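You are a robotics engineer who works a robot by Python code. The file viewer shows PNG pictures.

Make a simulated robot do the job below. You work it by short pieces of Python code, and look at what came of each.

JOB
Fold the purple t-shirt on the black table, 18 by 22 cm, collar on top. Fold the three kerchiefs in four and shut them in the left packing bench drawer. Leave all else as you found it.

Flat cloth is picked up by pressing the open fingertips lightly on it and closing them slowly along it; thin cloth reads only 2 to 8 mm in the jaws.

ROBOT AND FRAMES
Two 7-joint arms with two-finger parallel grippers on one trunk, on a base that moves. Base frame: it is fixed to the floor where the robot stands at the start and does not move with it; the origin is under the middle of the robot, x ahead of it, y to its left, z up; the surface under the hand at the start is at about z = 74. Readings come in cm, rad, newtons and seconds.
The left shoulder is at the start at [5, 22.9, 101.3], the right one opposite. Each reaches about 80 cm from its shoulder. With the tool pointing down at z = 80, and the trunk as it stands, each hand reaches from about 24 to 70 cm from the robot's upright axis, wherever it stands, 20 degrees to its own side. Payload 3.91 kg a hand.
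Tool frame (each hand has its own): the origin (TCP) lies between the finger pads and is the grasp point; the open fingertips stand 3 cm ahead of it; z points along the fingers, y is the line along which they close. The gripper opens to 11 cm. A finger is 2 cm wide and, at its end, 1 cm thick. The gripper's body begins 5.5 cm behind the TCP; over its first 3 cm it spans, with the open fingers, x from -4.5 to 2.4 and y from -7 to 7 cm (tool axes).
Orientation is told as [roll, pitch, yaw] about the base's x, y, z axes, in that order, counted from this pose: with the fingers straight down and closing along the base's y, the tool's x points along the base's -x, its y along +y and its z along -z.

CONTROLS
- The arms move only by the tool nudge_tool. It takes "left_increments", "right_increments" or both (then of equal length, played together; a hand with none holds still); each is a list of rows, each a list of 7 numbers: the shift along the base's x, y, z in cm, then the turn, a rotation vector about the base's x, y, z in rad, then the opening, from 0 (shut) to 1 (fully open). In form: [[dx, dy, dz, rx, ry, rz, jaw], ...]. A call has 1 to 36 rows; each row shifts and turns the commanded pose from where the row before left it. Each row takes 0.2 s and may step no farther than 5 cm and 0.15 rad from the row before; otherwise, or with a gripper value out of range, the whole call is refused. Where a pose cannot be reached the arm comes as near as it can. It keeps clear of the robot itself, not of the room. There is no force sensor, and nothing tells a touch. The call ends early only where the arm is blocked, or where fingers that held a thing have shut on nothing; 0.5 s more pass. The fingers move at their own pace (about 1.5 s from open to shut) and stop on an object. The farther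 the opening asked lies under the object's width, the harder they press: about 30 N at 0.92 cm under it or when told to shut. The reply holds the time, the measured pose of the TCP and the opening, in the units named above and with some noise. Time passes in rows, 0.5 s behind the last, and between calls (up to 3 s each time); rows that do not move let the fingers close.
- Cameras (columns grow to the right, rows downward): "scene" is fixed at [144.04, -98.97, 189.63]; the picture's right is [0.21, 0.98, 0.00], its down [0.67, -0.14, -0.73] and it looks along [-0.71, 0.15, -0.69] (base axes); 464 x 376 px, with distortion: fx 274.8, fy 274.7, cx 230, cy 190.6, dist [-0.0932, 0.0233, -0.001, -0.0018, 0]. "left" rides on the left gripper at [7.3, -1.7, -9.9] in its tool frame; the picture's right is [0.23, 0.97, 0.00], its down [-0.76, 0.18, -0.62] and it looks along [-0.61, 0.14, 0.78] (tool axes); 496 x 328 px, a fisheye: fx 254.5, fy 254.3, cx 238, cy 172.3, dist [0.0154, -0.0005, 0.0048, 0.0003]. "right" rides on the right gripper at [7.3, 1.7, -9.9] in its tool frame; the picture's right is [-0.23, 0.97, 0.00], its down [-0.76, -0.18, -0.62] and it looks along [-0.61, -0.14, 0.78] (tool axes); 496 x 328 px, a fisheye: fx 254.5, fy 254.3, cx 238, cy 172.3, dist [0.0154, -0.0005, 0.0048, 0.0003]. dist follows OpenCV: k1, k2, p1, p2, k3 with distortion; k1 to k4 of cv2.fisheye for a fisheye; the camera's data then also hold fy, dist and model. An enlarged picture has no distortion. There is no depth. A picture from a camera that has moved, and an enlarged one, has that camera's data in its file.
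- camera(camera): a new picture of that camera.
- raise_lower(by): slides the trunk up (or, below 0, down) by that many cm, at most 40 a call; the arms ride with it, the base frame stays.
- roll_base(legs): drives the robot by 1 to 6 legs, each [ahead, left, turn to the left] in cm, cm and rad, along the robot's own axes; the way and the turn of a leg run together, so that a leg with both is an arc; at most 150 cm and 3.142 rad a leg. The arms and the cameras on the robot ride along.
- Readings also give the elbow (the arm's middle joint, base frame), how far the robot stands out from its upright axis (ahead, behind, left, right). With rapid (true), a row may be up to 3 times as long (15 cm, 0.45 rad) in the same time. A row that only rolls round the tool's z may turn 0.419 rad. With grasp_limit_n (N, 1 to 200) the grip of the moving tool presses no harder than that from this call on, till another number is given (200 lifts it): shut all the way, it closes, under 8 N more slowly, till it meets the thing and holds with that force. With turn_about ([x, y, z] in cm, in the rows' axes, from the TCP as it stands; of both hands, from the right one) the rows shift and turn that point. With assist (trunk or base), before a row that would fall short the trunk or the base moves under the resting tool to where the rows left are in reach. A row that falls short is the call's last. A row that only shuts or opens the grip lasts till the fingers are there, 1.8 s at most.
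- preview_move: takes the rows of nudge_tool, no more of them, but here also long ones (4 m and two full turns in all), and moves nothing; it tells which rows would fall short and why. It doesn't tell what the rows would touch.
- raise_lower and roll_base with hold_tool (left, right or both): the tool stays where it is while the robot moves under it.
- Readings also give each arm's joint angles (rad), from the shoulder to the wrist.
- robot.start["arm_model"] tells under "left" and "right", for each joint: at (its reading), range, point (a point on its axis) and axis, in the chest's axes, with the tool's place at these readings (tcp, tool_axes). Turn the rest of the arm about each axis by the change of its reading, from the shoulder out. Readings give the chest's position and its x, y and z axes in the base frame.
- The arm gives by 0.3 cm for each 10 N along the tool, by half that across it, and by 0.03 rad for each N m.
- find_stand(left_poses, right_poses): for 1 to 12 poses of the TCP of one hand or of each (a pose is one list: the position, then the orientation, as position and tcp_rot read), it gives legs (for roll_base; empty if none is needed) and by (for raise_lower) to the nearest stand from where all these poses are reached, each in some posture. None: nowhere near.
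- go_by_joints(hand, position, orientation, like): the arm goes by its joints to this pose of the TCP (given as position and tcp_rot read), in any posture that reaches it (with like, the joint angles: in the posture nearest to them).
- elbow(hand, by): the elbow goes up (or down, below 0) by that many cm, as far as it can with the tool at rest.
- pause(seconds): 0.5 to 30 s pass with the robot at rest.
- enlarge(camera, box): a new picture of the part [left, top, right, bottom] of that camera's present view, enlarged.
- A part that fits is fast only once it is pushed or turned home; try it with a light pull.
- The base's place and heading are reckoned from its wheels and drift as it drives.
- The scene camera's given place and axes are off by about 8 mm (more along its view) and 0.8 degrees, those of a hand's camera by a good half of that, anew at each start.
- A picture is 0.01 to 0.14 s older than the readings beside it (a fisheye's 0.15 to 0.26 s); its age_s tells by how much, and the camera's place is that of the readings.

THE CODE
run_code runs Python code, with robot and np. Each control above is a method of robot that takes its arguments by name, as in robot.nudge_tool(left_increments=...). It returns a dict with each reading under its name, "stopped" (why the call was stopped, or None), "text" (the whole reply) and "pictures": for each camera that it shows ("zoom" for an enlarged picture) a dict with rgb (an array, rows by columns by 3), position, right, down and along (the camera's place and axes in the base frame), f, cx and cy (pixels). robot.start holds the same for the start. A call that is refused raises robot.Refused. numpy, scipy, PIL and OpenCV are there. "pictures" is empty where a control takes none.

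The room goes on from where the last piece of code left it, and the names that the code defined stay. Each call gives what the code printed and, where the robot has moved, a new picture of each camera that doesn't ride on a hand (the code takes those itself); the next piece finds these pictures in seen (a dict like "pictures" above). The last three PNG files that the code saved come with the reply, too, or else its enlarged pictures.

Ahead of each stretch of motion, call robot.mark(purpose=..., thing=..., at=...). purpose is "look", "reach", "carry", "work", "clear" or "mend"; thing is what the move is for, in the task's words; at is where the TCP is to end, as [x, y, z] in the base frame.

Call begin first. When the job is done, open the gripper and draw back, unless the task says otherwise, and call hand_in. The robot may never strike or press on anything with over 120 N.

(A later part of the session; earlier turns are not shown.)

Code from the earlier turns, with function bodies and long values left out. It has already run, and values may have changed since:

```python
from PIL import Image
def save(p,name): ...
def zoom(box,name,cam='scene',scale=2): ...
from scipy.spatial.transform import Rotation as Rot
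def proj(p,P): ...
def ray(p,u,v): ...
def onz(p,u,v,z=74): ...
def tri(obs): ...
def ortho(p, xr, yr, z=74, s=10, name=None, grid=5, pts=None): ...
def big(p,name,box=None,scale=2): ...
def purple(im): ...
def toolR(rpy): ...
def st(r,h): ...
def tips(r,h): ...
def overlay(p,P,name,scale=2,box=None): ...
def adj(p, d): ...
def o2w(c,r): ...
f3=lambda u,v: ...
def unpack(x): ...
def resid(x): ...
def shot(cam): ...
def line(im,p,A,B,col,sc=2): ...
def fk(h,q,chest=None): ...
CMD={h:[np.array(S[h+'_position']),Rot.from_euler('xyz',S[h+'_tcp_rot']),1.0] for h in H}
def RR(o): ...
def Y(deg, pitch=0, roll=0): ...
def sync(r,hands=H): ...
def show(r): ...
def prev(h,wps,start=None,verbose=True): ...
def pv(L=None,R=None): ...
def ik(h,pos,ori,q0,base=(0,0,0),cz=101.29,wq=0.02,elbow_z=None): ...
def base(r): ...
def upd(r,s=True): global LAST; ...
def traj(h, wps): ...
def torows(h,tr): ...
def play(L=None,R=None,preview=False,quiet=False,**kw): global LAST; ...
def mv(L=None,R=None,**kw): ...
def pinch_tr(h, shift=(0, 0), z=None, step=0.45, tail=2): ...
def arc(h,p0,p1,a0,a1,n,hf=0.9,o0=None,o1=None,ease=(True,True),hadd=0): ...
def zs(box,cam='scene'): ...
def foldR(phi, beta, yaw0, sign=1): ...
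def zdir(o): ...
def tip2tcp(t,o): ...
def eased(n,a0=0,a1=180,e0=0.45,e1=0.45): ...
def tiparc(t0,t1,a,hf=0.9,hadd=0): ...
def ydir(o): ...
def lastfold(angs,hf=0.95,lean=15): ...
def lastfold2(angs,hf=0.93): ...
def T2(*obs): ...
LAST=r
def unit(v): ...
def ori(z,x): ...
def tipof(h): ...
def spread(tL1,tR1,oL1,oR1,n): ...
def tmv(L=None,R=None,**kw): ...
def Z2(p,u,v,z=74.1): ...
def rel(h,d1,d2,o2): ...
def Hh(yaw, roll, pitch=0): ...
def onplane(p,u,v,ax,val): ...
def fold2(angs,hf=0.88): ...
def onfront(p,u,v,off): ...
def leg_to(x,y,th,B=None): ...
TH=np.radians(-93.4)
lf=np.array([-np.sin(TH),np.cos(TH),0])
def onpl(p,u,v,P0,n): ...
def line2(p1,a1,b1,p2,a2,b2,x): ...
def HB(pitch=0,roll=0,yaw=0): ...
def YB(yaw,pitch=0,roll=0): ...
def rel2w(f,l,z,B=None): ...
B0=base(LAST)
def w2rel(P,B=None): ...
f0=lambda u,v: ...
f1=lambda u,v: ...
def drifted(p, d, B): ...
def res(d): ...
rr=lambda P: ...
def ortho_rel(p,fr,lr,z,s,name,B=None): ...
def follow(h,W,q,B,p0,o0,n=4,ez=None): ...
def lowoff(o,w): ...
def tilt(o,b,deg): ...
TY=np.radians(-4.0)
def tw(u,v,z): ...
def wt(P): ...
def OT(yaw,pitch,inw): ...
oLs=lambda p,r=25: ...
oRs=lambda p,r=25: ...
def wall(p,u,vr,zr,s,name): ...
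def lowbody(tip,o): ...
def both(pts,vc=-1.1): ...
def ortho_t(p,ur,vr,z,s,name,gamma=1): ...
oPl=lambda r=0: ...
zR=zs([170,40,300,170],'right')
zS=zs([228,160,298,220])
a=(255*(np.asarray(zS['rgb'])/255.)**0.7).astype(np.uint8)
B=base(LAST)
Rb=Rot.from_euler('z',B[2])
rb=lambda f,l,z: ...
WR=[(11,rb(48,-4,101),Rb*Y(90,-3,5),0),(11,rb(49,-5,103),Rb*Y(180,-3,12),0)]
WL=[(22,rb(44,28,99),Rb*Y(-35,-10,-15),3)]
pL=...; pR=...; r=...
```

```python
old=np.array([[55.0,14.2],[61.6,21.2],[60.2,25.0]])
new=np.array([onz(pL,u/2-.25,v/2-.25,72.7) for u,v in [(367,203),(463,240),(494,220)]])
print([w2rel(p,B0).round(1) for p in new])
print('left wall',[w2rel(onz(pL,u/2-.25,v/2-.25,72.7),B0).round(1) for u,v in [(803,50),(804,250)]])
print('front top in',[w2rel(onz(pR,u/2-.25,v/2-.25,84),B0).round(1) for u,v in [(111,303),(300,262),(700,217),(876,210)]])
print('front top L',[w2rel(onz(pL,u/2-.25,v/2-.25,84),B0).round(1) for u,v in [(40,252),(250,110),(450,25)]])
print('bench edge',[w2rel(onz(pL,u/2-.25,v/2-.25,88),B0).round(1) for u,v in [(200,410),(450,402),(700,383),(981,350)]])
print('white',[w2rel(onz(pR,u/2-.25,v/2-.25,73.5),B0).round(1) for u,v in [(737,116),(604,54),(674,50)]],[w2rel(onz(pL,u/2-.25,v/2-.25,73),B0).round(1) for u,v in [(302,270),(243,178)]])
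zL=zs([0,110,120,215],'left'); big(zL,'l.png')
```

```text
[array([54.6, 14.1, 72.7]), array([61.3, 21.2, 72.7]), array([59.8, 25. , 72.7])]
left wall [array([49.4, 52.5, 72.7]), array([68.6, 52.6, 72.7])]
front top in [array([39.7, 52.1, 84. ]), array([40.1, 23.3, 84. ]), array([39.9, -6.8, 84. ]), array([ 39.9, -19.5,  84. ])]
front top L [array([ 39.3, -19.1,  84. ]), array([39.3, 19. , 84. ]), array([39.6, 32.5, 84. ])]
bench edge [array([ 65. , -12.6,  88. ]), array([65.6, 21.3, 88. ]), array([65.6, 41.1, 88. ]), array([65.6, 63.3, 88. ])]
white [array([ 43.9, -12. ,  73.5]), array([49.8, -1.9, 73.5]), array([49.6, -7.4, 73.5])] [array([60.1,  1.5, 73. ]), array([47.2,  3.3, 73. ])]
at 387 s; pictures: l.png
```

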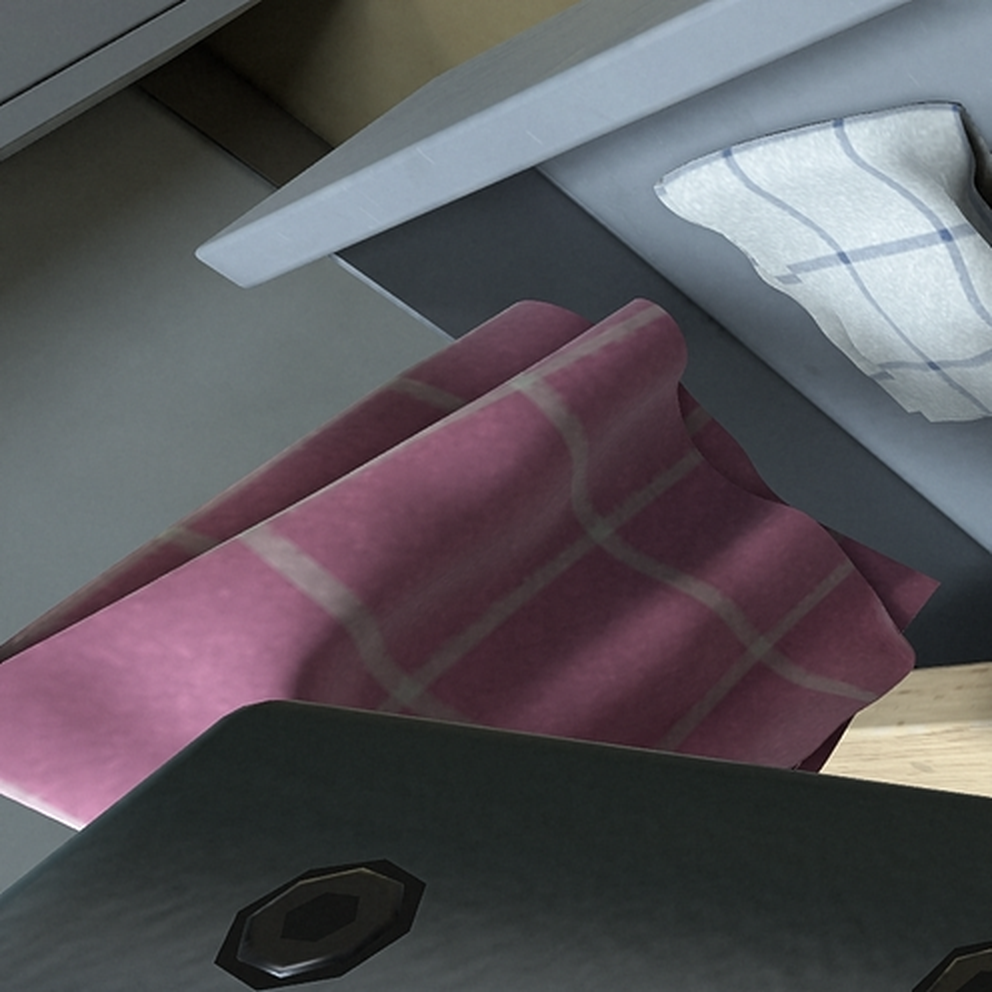

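```python
D=lambda f,l,z: rel2w(f,l,z,B0)
Wp=[(6,D(52,18,97),YB(180,0,28),0),(5,D(52.3,24,88.5),YB(180,0,45),0),(4,D(52.3,20,83.5),YB(180,0,50),0),(4,D(52.3,14,78.5),YB(180,0,52),0),(4,D(52.3,8.3,74.9),YB(180,0,50),0)]
r=tmv(R=Wp,preview=True)
q=LAST['right_joint angles']; Bc=base(LAST)
for w in Wp:
    q,e,el=ik('right',tip2tcp(w[1],w[2]),w[2],q,base=Bc); print(q.round(2),round(e,2),el.round(1))
if 'short' not in r['text']:
    robot.mark(purpose='carry',thing='pink kerchief',at=[float(v) for v in tip2tcp(Wp[-1][1],Wp[-1][2])])
    r=tmv(R=Wp)
    pL=shot('left'); pR=shot('right'); big(pR,'r.png')
    zL=zs([100,50,230,160],'left'); big(zL,'l.png')
    z1=zs([100,110,145,155]); big(z1,'z1.png')
```

```text
preview: every row is in reach
right 23 rows; max step 3.44 cm 0.059 rad
[ 1.71  0.03 -1.26  0.99  1.79 -1.51 -2.14] 0.0 [ 35.6 -22.1   5.1]
[ 1.44  0.05 -1.23  1.09  1.74 -1.14 -2.2 ] 0.0 [ 35.9 -22.6  -3.5]
[ 1.28  0.2  -1.21  1.23  1.75 -1.05 -2.31] 0.0 [ 34.7 -27.3  -8.1]
[ 1.15  0.36 -1.18  1.3   1.79 -1.03 -2.46] 0.0 [ 32.4 -32.1 -11.5]
[ 1.08  0.47 -1.17  1.32  1.81 -1.05 -2.57] 0.0 [ 30.5 -35.3 -12.6]
t=392.3 stop=None base=[-49.21, -90.11, -1.631]
  l p=[-23.19, -135.0, 101.83] rpy=[-6.9, -16.5, -126.6] w=3.06 dcmd=[-0.04, -0.01, 0.0]
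  r p=[-54.02, -143.51, 76.77] rpy=[-50.0, 0.0, 86.5] w=0.23 dcmd=[0.04, 0.07, -0.06]
at 392 s; pictures: scene, r.png, l.png, z1.png
```

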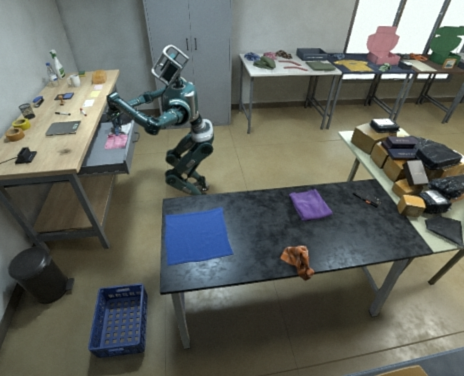

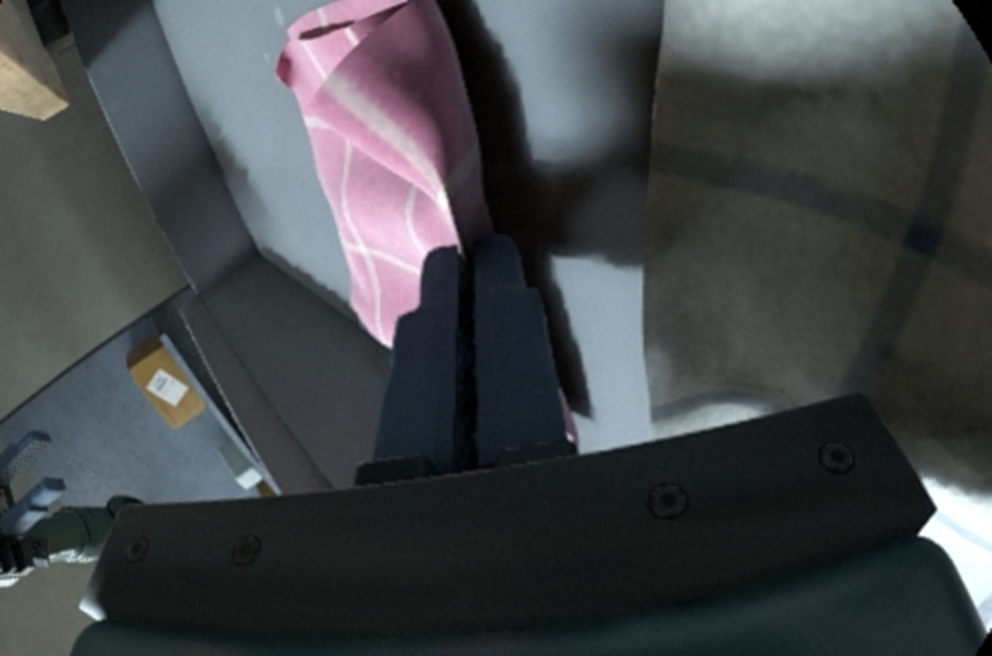

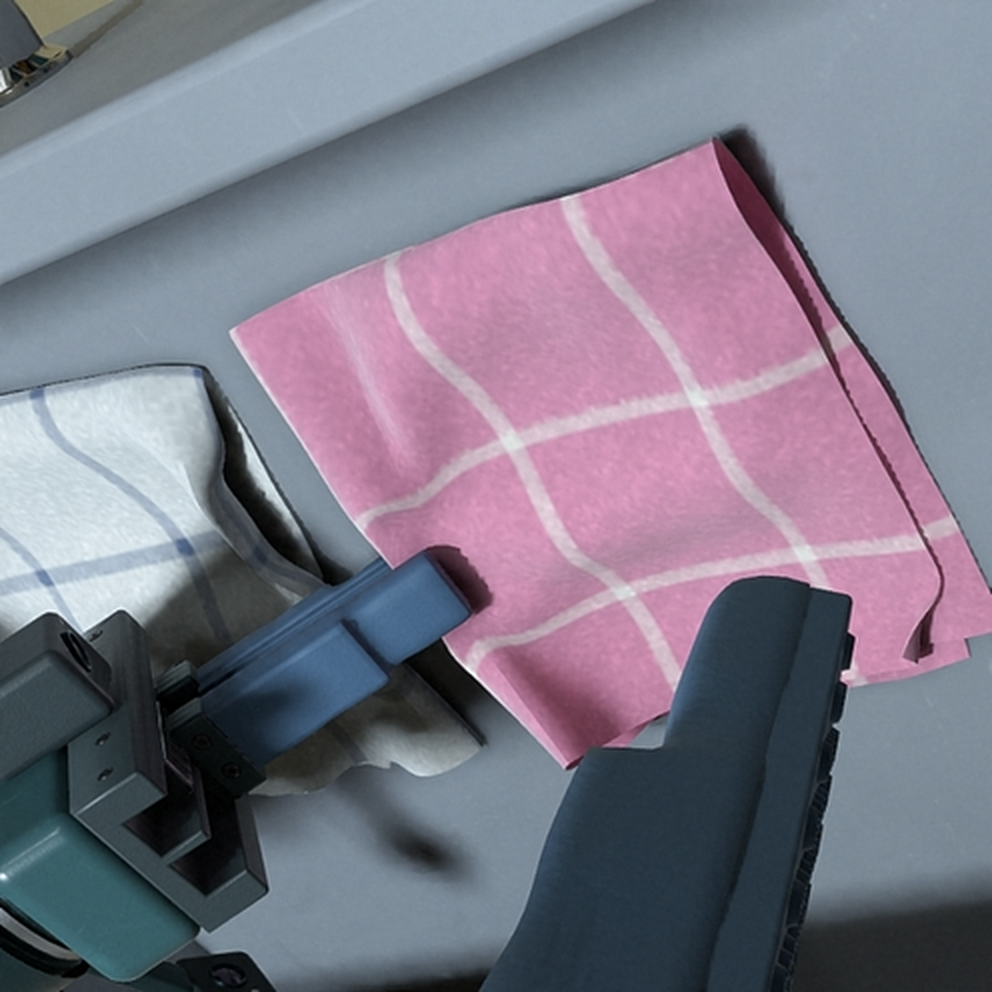

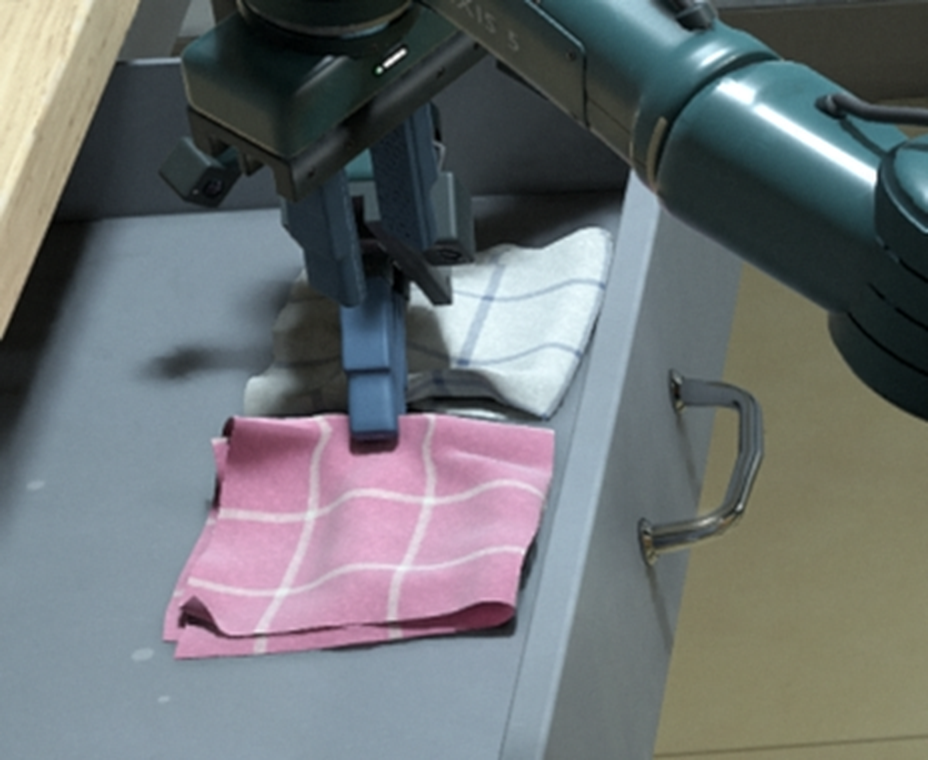

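```python
Wp=[(2,D(52.3,8.3,74.9),YB(180,0,50),1.6),(4,D(52.3,5.2,76.6),YB(180,0,48),1.6),(5,D(51,1,88),YB(165,-3,30),2.0),(6,D(48,-6,98),YB(125,-10,12),3)]
r=tmv(R=Wp,preview=True)
if 'short' not in r['text']:
    robot.mark(purpose='clear',thing='pink kerchief',at=[float(v) for v in tip2tcp(Wp[-1][1],Wp[-1][2])])
    r=tmv(R=Wp)
    pL=shot('left'); pR=shot('right'); ortho_rel(pR,(38,68),(-18,26),73.3,22,'a.png',B0)
    zL=zs([60,50,230,160],'left'); big(zL,'l.png')
    z1=zs([100,110,145,155]); big(z1,'z1.png')
```

```text
preview: every row is in reach
right 17 rows; max step 3.01 cm 0.123 rad
t=396.4 stop=None base=[-49.21, -90.11, -1.631]
  l p=[-23.19, -135.0, 101.83] rpy=[-6.9, -16.5, -126.6] w=3.06 dcmd=[-0.04, -0.01, 0.0]
  r p=[-66.35, -137.95, 100.83] rpy=[-15.1, -4.2, 30.9] w=3.04 dcmd=[0.02, 0.07, -0.06]
at 396 s; pictures: scene, a.png, l.png, z1.png
```

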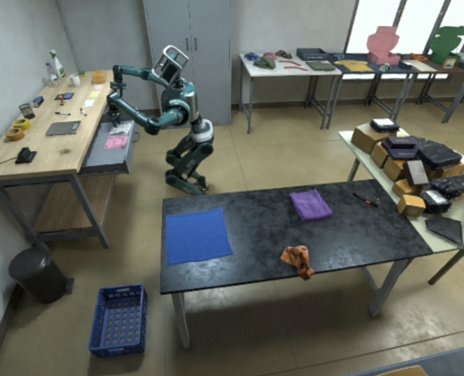

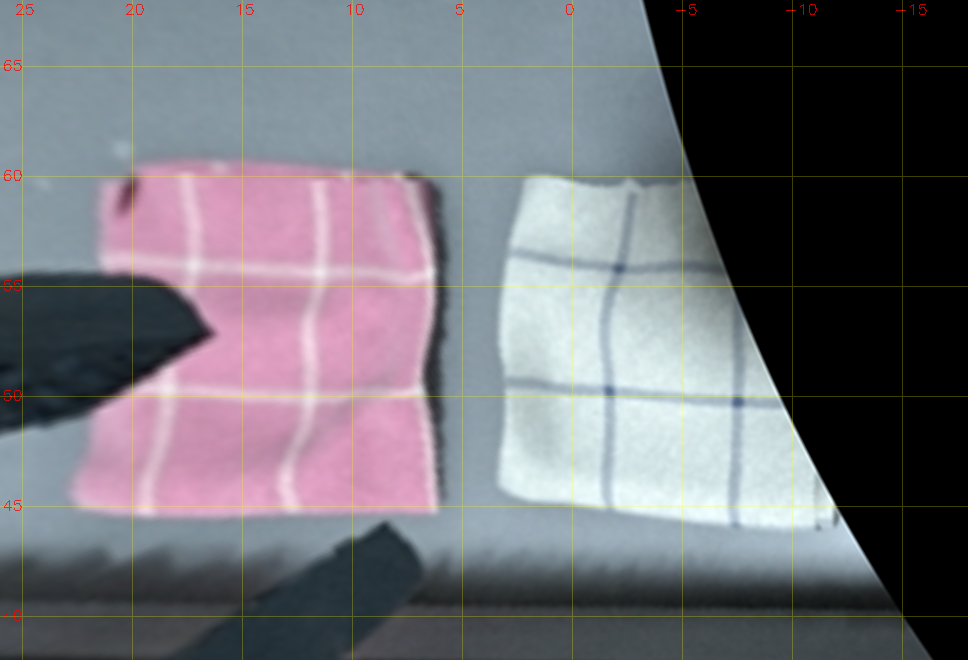

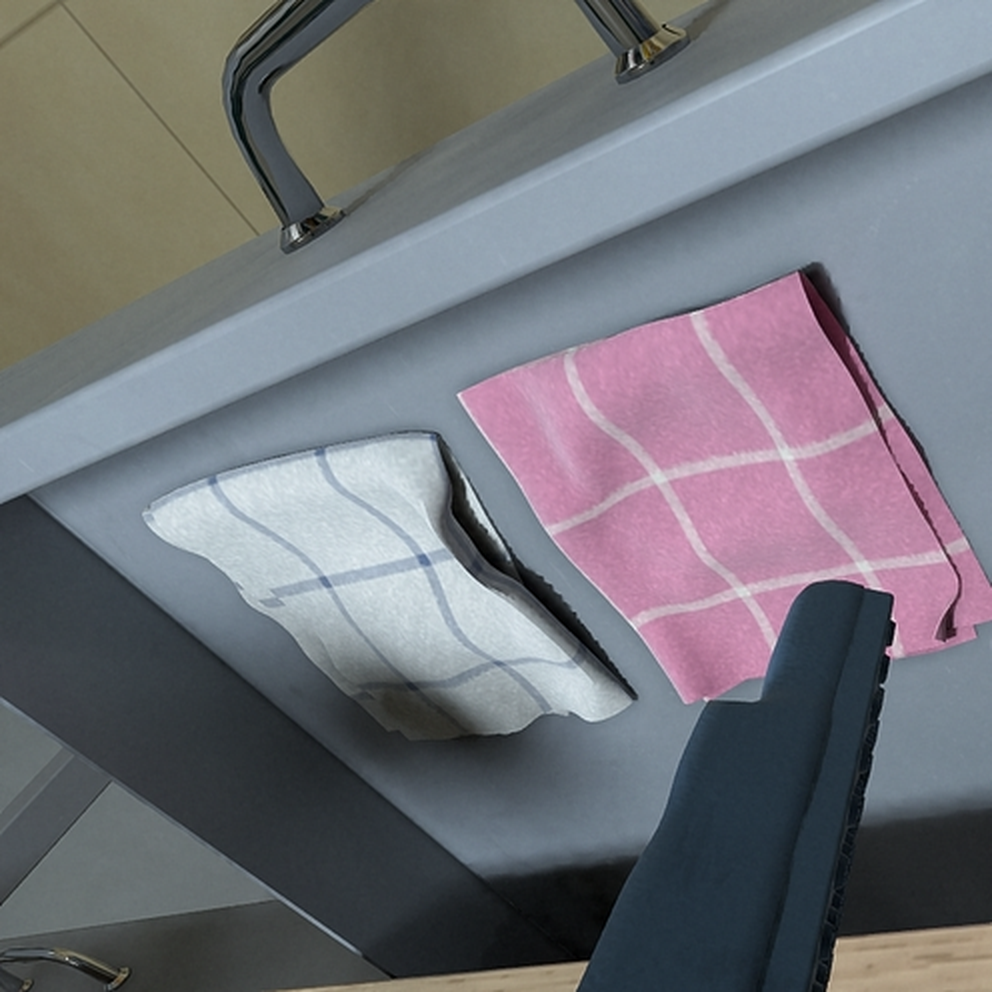

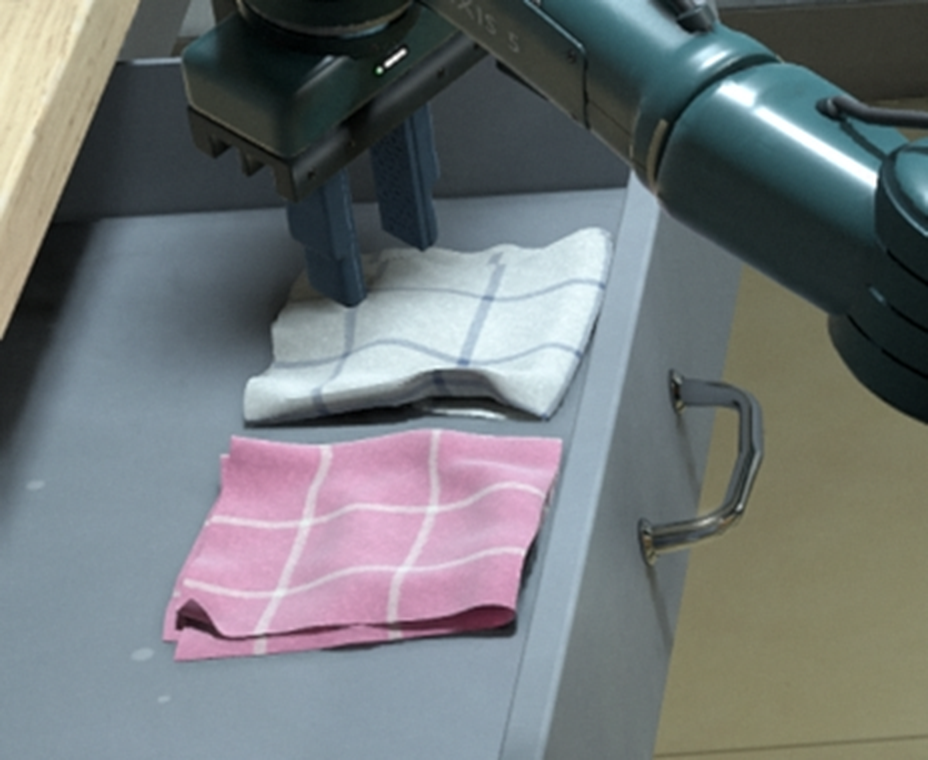

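```python
robot.mark(purpose='reach',thing='orange kerchief',at=[77.,-55.,77.])
leg=leg_to(8.5,-50,TY); print(leg)
r=upd(robot.roll_base(legs=[leg])); print(r['text'][-120:])
pL=shot('left'); pR=shot('right'); big(pR,'r.png'); big(pL,'l.png')
z2=zs([200,150,360,290]); overlay(z2,np.vstack([tips(r,'left'),tips(r,'right')]),'a.png')
```

```text
[8.791371389555106, 77.46192070521523, 1.561186829920227]
t=403.6 stop=None base=[6.44, -48.88, -0.029]
  l p=[51.24, -21.74, 101.82] rpy=[-6.9, -16.5, -34.8] w=3.06 dcmd=[0.0, 0.0, 0.0]
  r p=[55.53, -64.8, 100.85] rpy=[-15.1, -4.1, 122.9] w=3.04 dcmd=[0.0, 0.0, 0.0]
.99, 101.27]
chest axes: [[0.9995, -0.0329, -0.0002], [0.0329, 0.9995, 0.0002], [0.0002, -0.0002, 1.0]]
cut short: leg 1
at 404 s; pictures: scene, r.png, l.png, a.png
```

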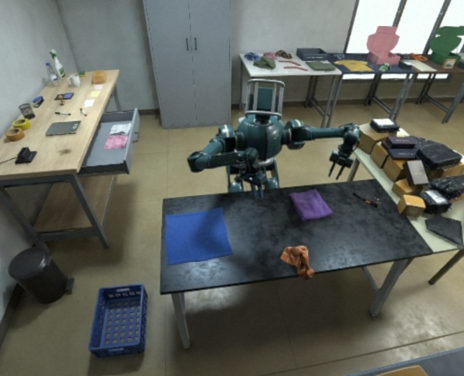

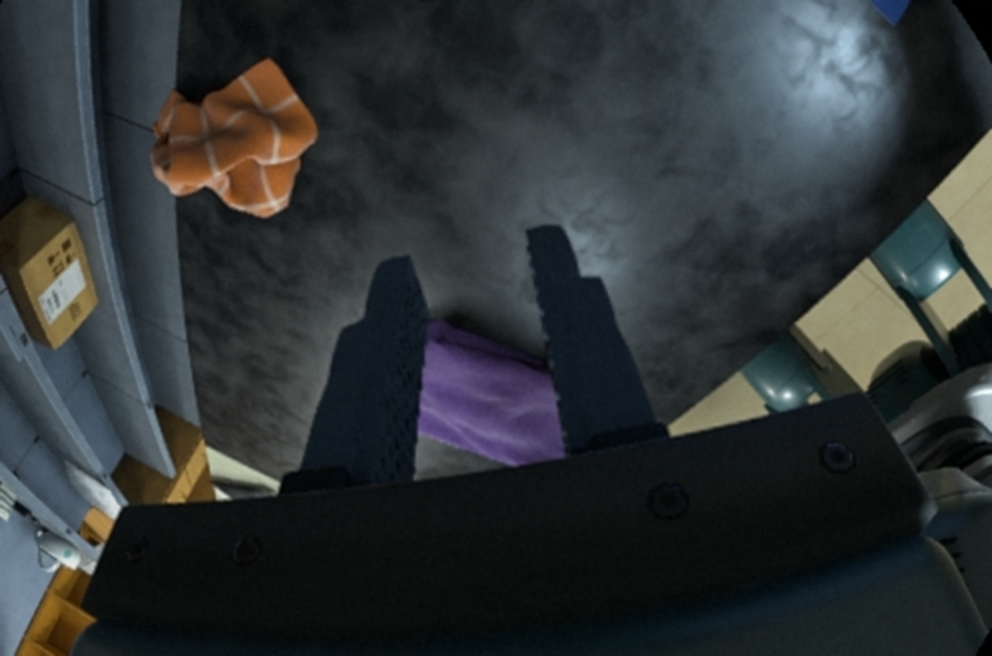

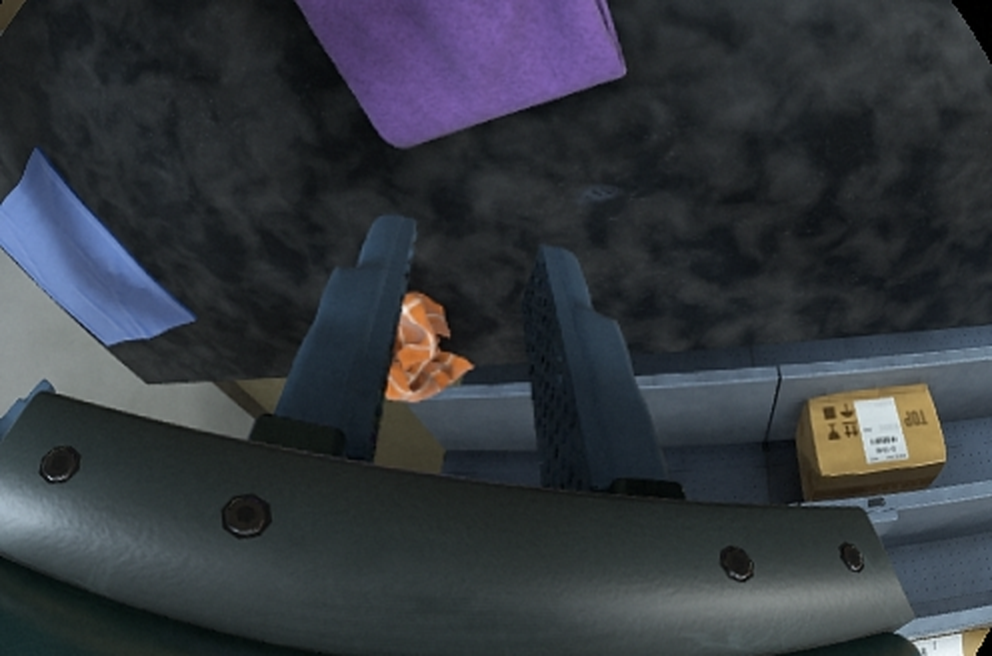

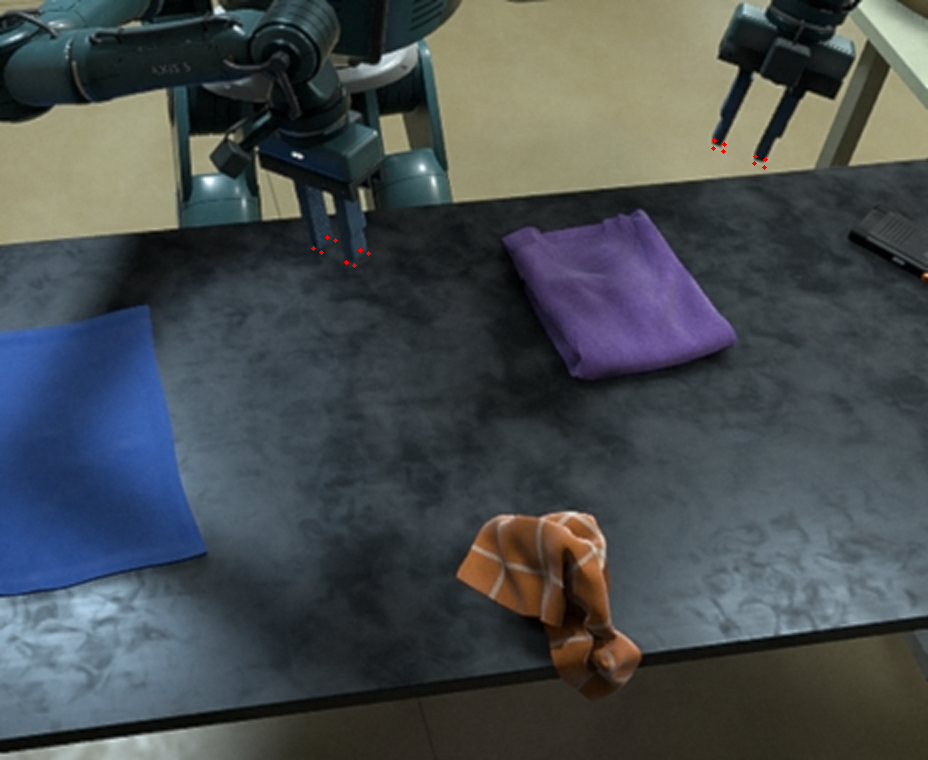

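```python
oR=Y(0,-29)
WR=[(8,[64,-63,92],Y(62,-18,6),3.4),(8,[75,-56.5,81.5],oR,3.4)]
WL=[(16,[60,-33,97],Y(-45,-18,-8),3.4)]
r=tmv(L=WL,R=WR+[(4,[77.5,-55.4,74.4],oR,3.4)],preview=True)
if 'short' not in r['text']:
    r=tmv(L=WL,R=WR); print(r['right_joint angles'])
    pL=shot('left'); pR=shot('right'); big(pR,'r.png'); big(pL,'l.png')
    zS=zs([268,232,320,286]); big(zS,'b.png')
```

```text
preview: every row is in reach
left 20 rows; max step 1.14 cm 0.016 rad
right 20 rows; max step 2.32 cm 0.133 rad
t=407.9 stop=None base=[6.43, -48.87, -0.029]
  l p=[59.07, -32.63, 99.8] rpy=[7.2, -18.4, -44.8] w=3.36 dcmd=[-0.0, -0.03, -0.03]
  r p=[73.54, -56.56, 84.26] rpy=[-0.1, -29.0, -0.1] w=3.33 dcmd=[-0.01, -0.06, 0.14]
[1.504, 0.166, -1.45, 0.986, 1.089, -1.271, 0.827]
at 408 s; pictures: scene, r.png, l.png, b.png
```

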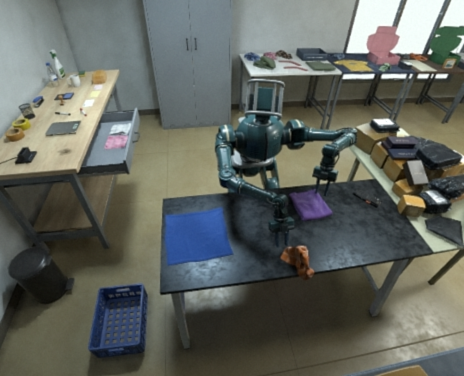

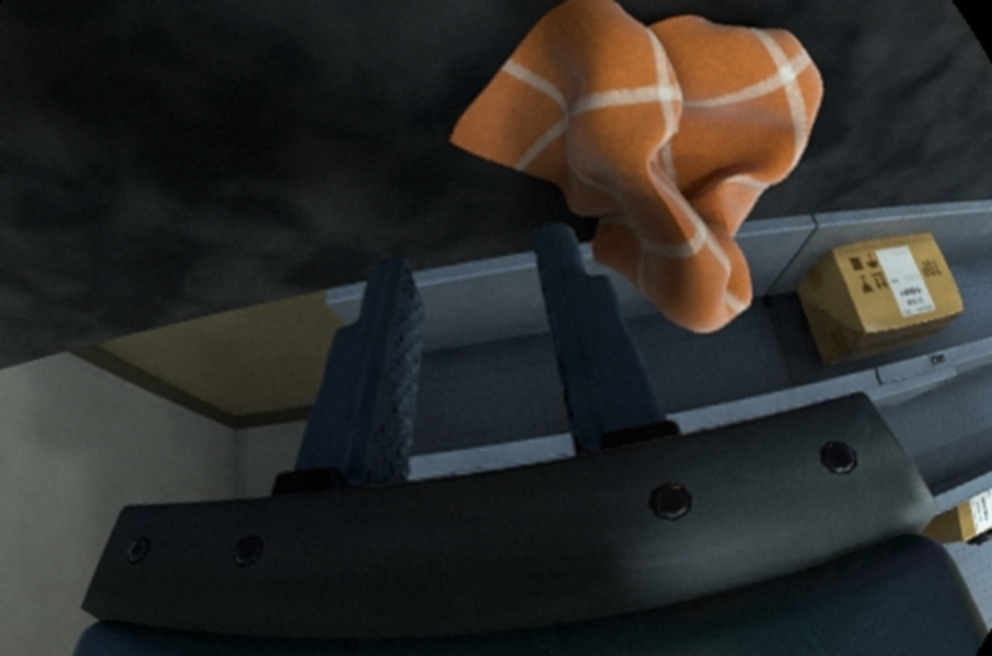

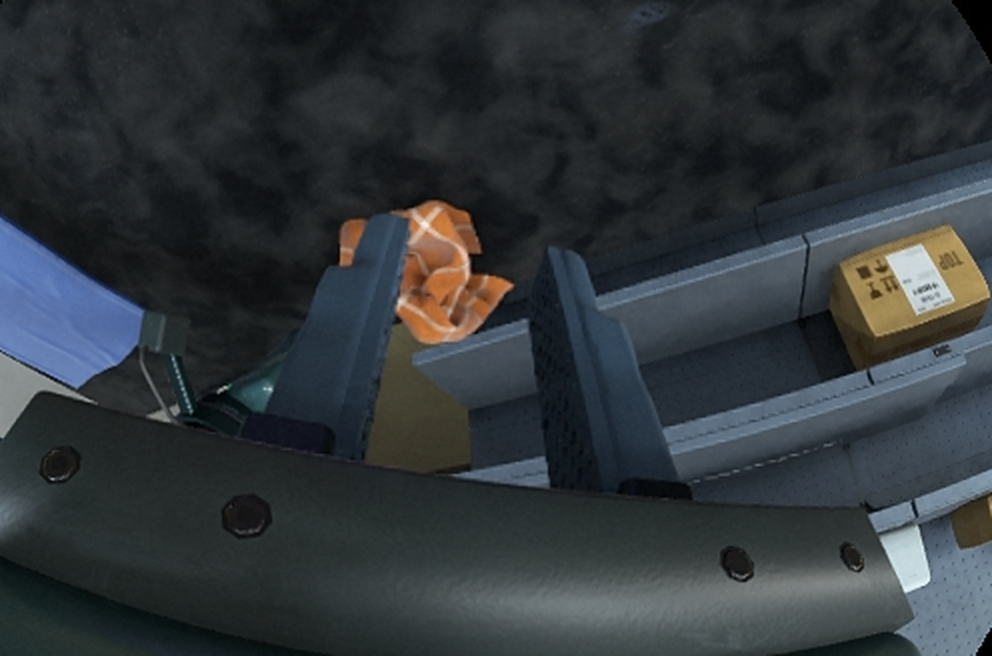

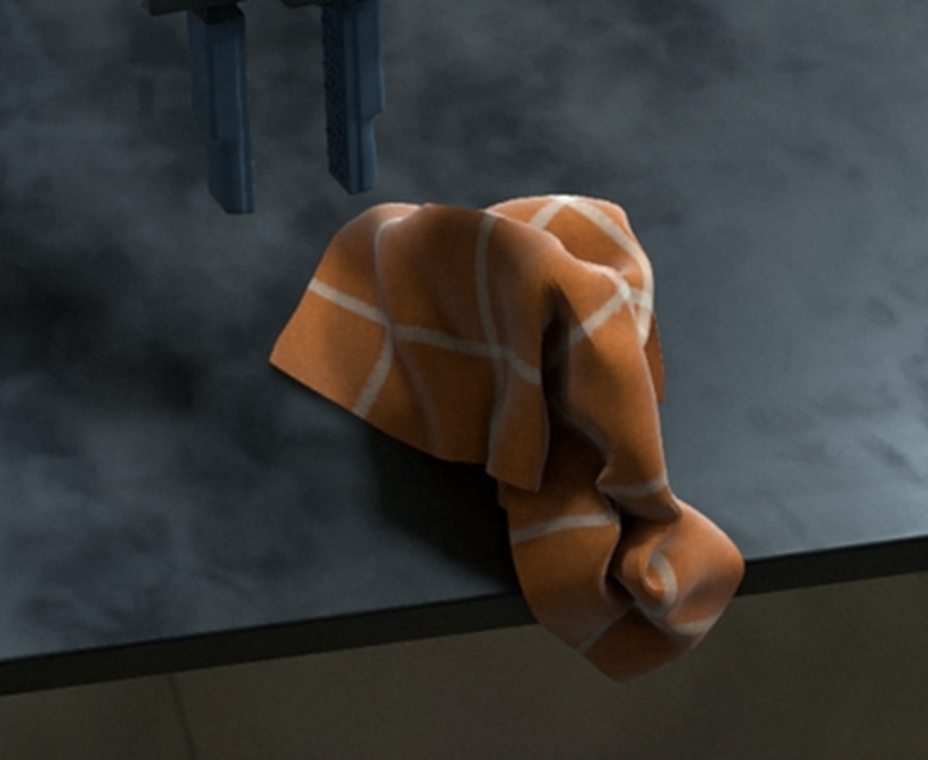

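```python
T2((zS,270,360),(pR,450,140)); T2((zS,310,283),(pR,505,65)); T2((zS,358,415),(pR,520,169)); T2((zS,390,330),(pR,571,112))
C=Z2(pR,450,140,74.25); e1=unit(Z2(pR,505,65,74.3)-C); e2=unit(Z2(pR,520,169,74.3)-C); bis=unit((e1+e2)*[1,1,0]); print(bis)
yawR=np.degrees(np.arctan2(bis[1],bis[0]))-90
oR=tilt(Rot.from_euler('z',yawR,degrees=True)*Y(0,-28),bis,0.9)
side=np.cross(bis,[0,0,1.]); p=C+1.5*bis+0.6*side
WR=[(3,[p[0]-0.3,p[1],76.6],oR,3.4),(3,[p[0],p[1],73.95+lowoff(oR,3.4)],oR,3.4)]
r=tmv(R=WR,preview=True)
if 'short' not in r['text']:
    r=tmv(R=WR); pR=shot('right'); big(pR,'r.png'); zS=zs([268,232,320,286]); big(zS,'b.png')
```

```text
[ 77.05 -57.11  74.25] [0.02 0.02]
[ 74.13 -54.46  74.08] [0. 0.]
[ 79.77 -54.71  74.12] [0.03 0.03]
[ 76.77 -52.36  74.32] [0.04 0.04]
[ 77.04 -57.13  74.25]
[ 73.96 -54.46  74.3 ]
[ 79.58 -54.69  74.3 ]
[-0.026  1.     0.   ]
preview: every row is in reach
right 6 rows; max step 2.26 cm 0.012 rad
t=409.5 stop=None base=[6.43, -48.87, -0.029]
  l p=[59.07, -32.62, 99.8] rpy=[7.2, -18.4, -44.8] w=3.36 dcmd=[-0.0, -0.02, -0.03]
  r p=[76.24, -55.74, 77.18] rpy=[1.2, -28.1, 0.8] w=3.33 dcmd=[0.05, -0.04, 0.07]
at 410 s; pictures: scene, r.png, b.png
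```

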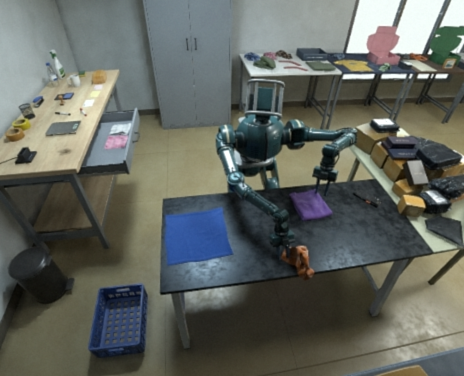

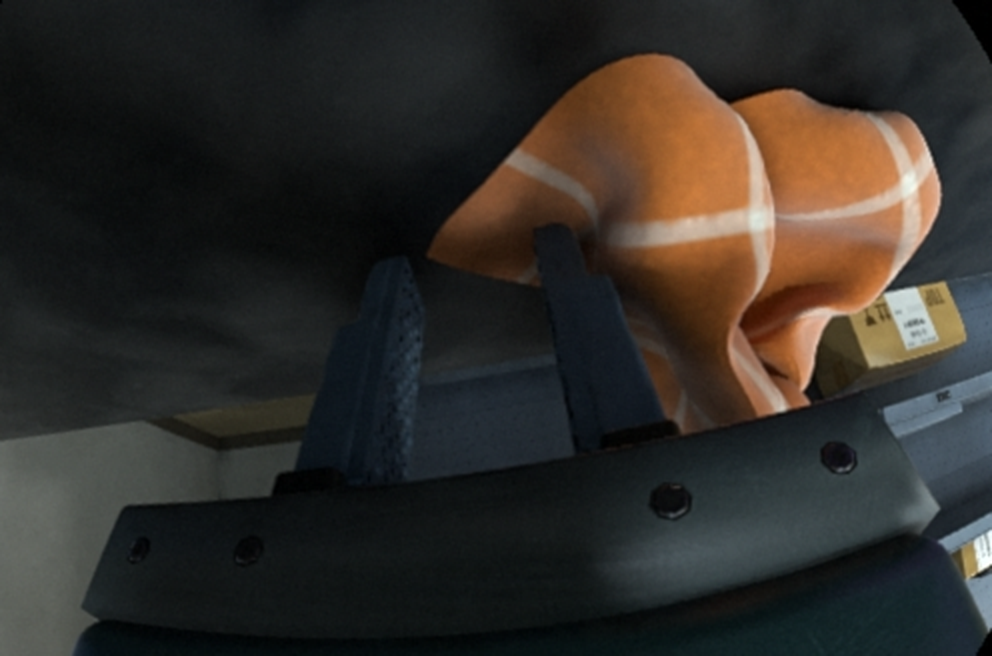

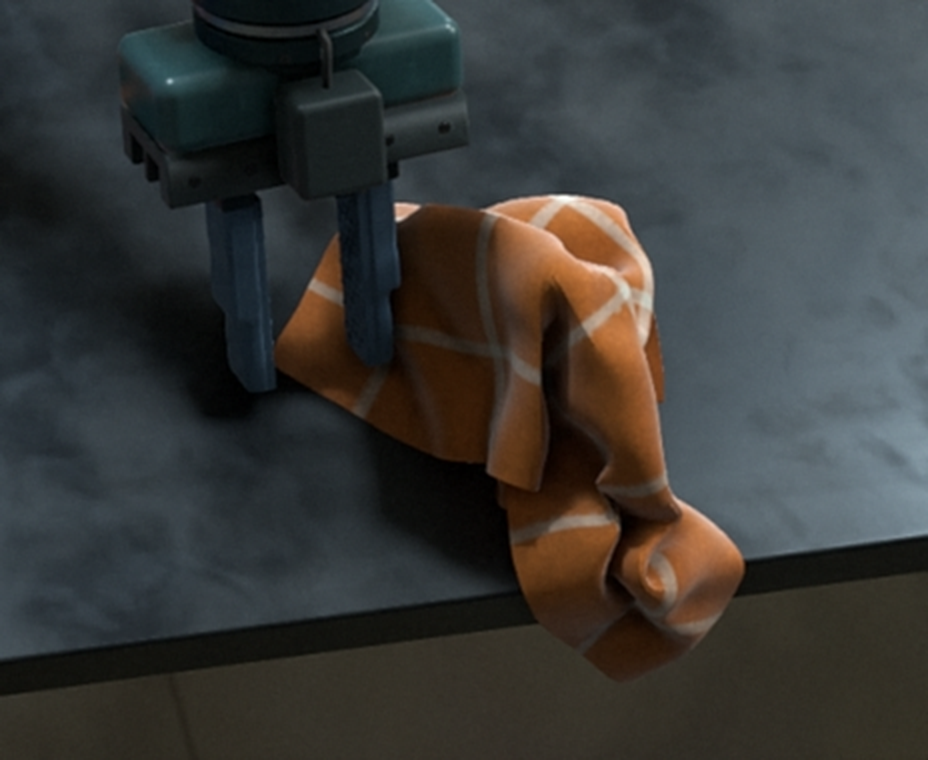

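```python
robot.mark(purpose='work',thing='orange kerchief',at=[60.,-66.,82.])
r=play(R=pinch_tr('right',shift=bis[:2]*0.5,z=CMD['right'][0][2]-0.08))
t=tipof('right')
r=tmv(R=[(4,t+[-3,-2,3],Y(5,-22),0)])
zR=zs([170,70,300,200],'right'); big(zR,'r.png',scale=1.5); zS=zs([262,226,320,286]); big(zS,'b.png')
```

```text
t=411.2 stop=None base=[6.44, -48.87, -0.029]
  l p=[59.06, -32.62, 99.81] rpy=[7.2, -18.4, -44.8] w=3.36 dcmd=[-0.01, -0.02, -0.02]
  r p=[76.2, -55.05, 77.15] rpy=[0.7, -28.3, 1.1] w=0.14 dcmd=[0.02, -0.1, 0.12]
t=412.6 stop=None base=[6.43, -48.87, -0.029]
  l p=[59.08, -32.62, 99.81] rpy=[7.2, -18.4, -44.8] w=3.36 dcmd=[0.01, -0.02, -0.02]
  r p=[73.46, -56.96, 80.26] rpy=[-1.8, -22.0, 5.2] w=0.14 dcmd=[0.0, -0.09, 0.1]
at 413 s; pictures: scene, r.png, b.png
```

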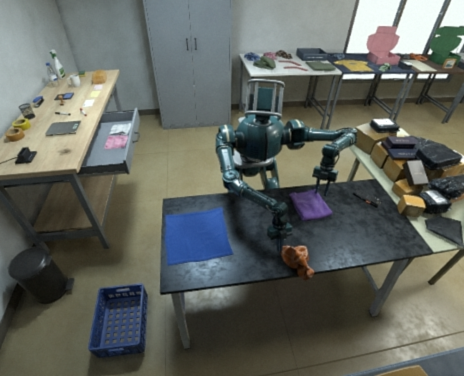

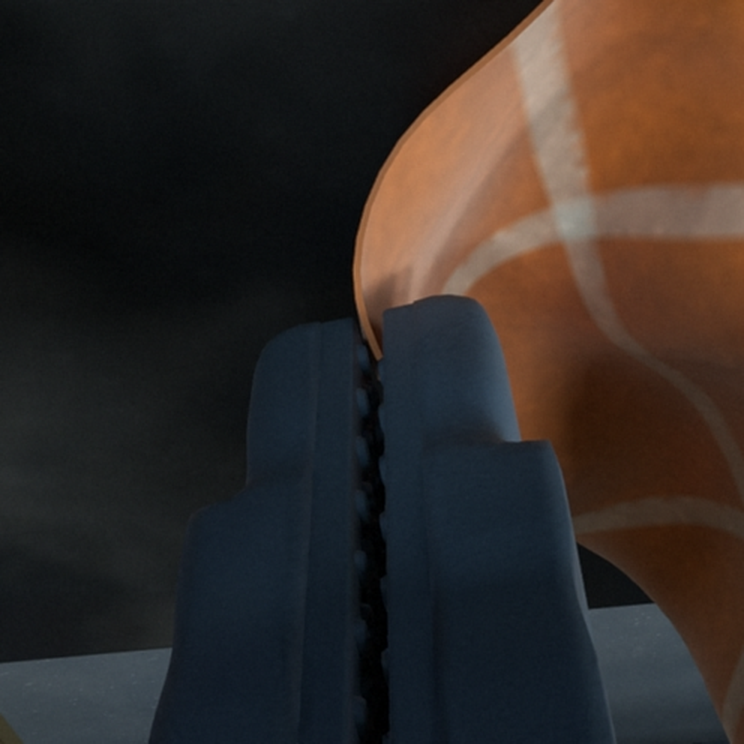

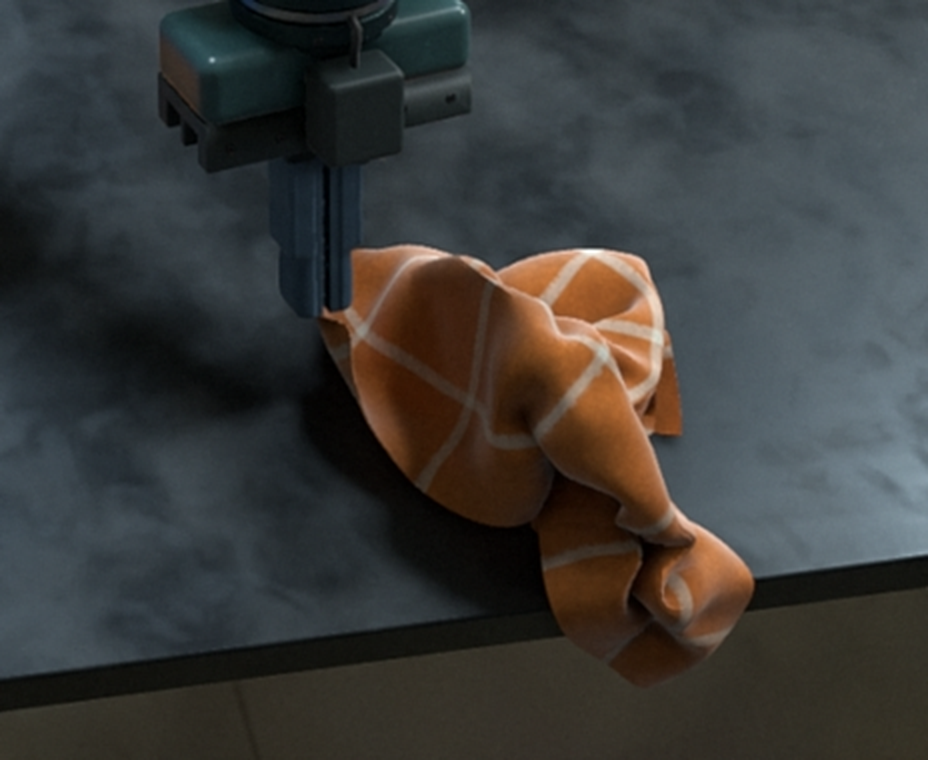

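```python
oH=lambda yaw,lean,p=0: Rot.from_euler('y',p,degrees=True)*Rot.from_euler('z',yaw,degrees=True)*Y(0,lean)
WR=[(6,[66,-60,90],oH(-10,-18),0),(7,[58,-63,106],oH(-40,-12,-5),0),(7,[54,-64,118],oH(-65,-6,-14),0)]
WL=[(20,[52,-33,96],Y(-70,-10,-35),4)]
r=tmv(L=WL,R=WR,preview=True)
if 'short' not in r['text']:
    robot.mark(purpose='work',thing='orange kerchief',at=[54.,-64.,121.])
    r=tmv(L=WL,R=WR); print(r['right_joint angles'],r['left_joint angles'])
    zS=zs([215,135,325,255]); a=(255*(np.asarray(zS['rgb'])/255.)**0.7).astype(np.uint8); Image.fromarray(a).resize((928,760),Image.LANCZOS).save('b.png')
    pL=shot('left'); pR=shot('right'); big(pR,'r.png'); big(pL,'l.png')
```

```text
preview: every row is in reach
left 20 rows; max step 0.53 cm 0.029 rad
right 20 rows; max step 3.14 cm 0.075 rad
t=417.2 stop=None base=[6.44, -48.87, -0.029]
  l p=[51.57, -31.24, 98.45] rpy=[-4.4, -36.1, -65.6] w=3.96 dcmd=[0.09, 0.07, 0.03]
  r p=[53.26, -63.77, 120.95] rpy=[12.6, -11.6, -66.9] w=0.14 dcmd=[0.11, -0.05, 0.09]
[2.468, 0.326, -1.754, 1.112, 2.021, -1.906, 1.883] [1.855, 1.115, -1.506, 1.913, 2.054, -1.244, -0.316]
at 418 s; pictures: scene, b.png, r.png, l.png
```

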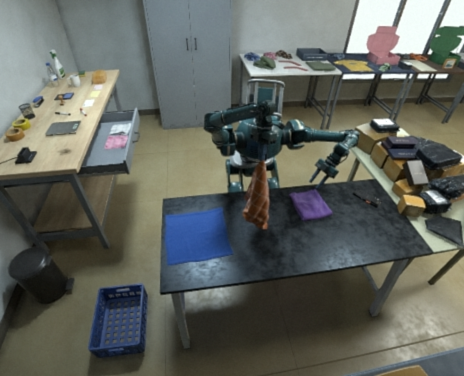

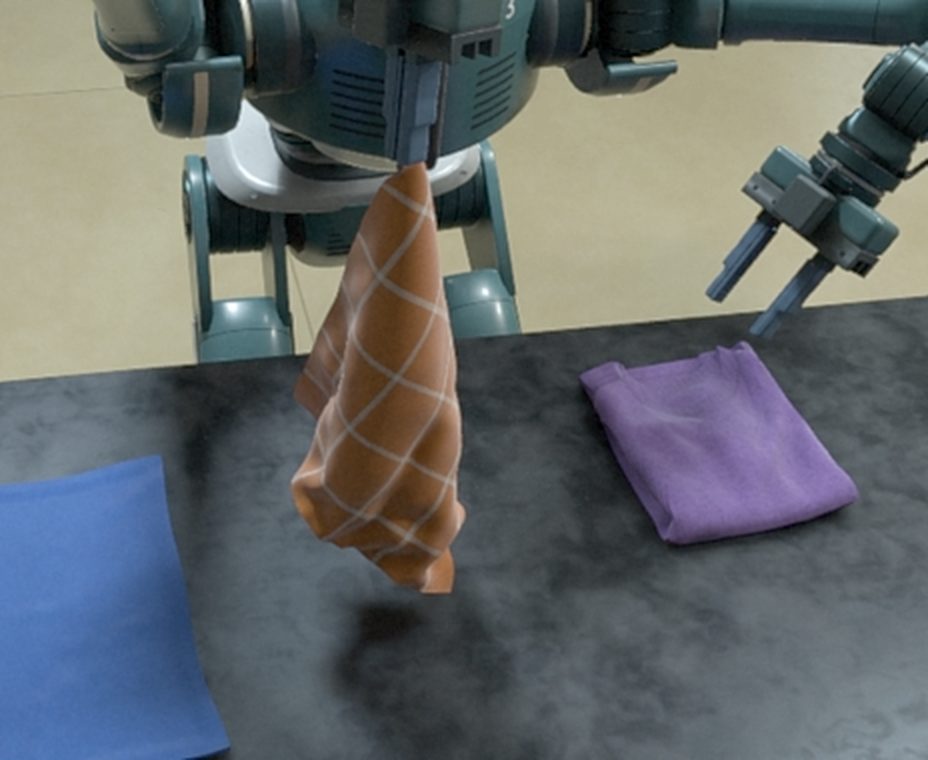

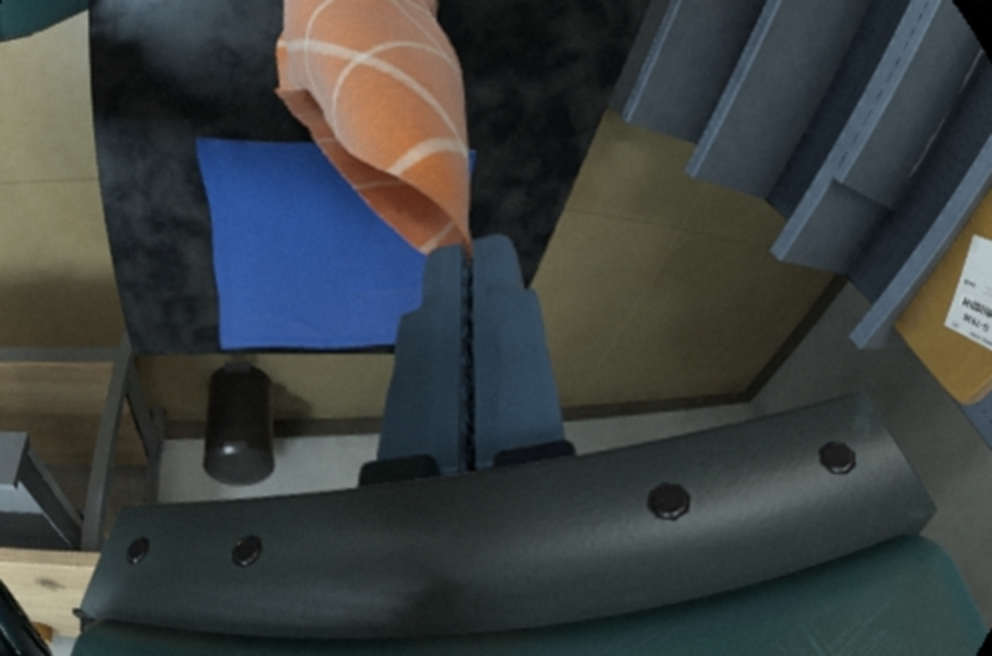

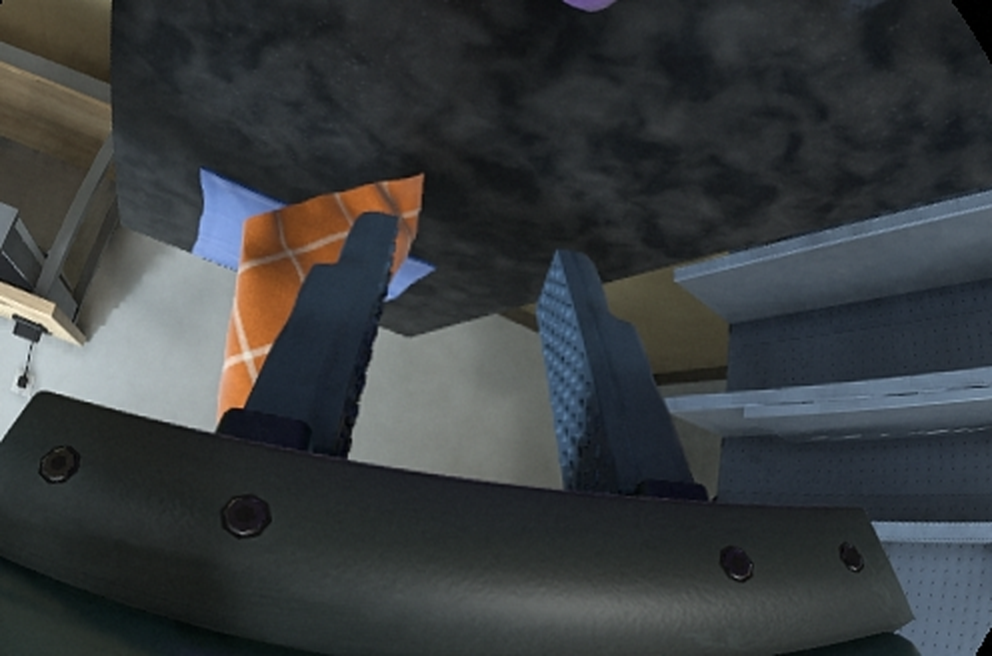

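```python
zL=zs([90,70,230,210],'left'); big(zL,'l.png')
zR=zs([120,0,250,130],'right'); big(zR,'r.png')
zS=zs([230,155,285,235]); a=(255*(np.asarray(zS['rgb'])/255.)**0.7).astype(np.uint8); Image.fromarray(a).resize((928,760),Image.LANCZOS).save('b.png')
```

```text
at 419 s; pictures: l.png, r.png, b.png
```

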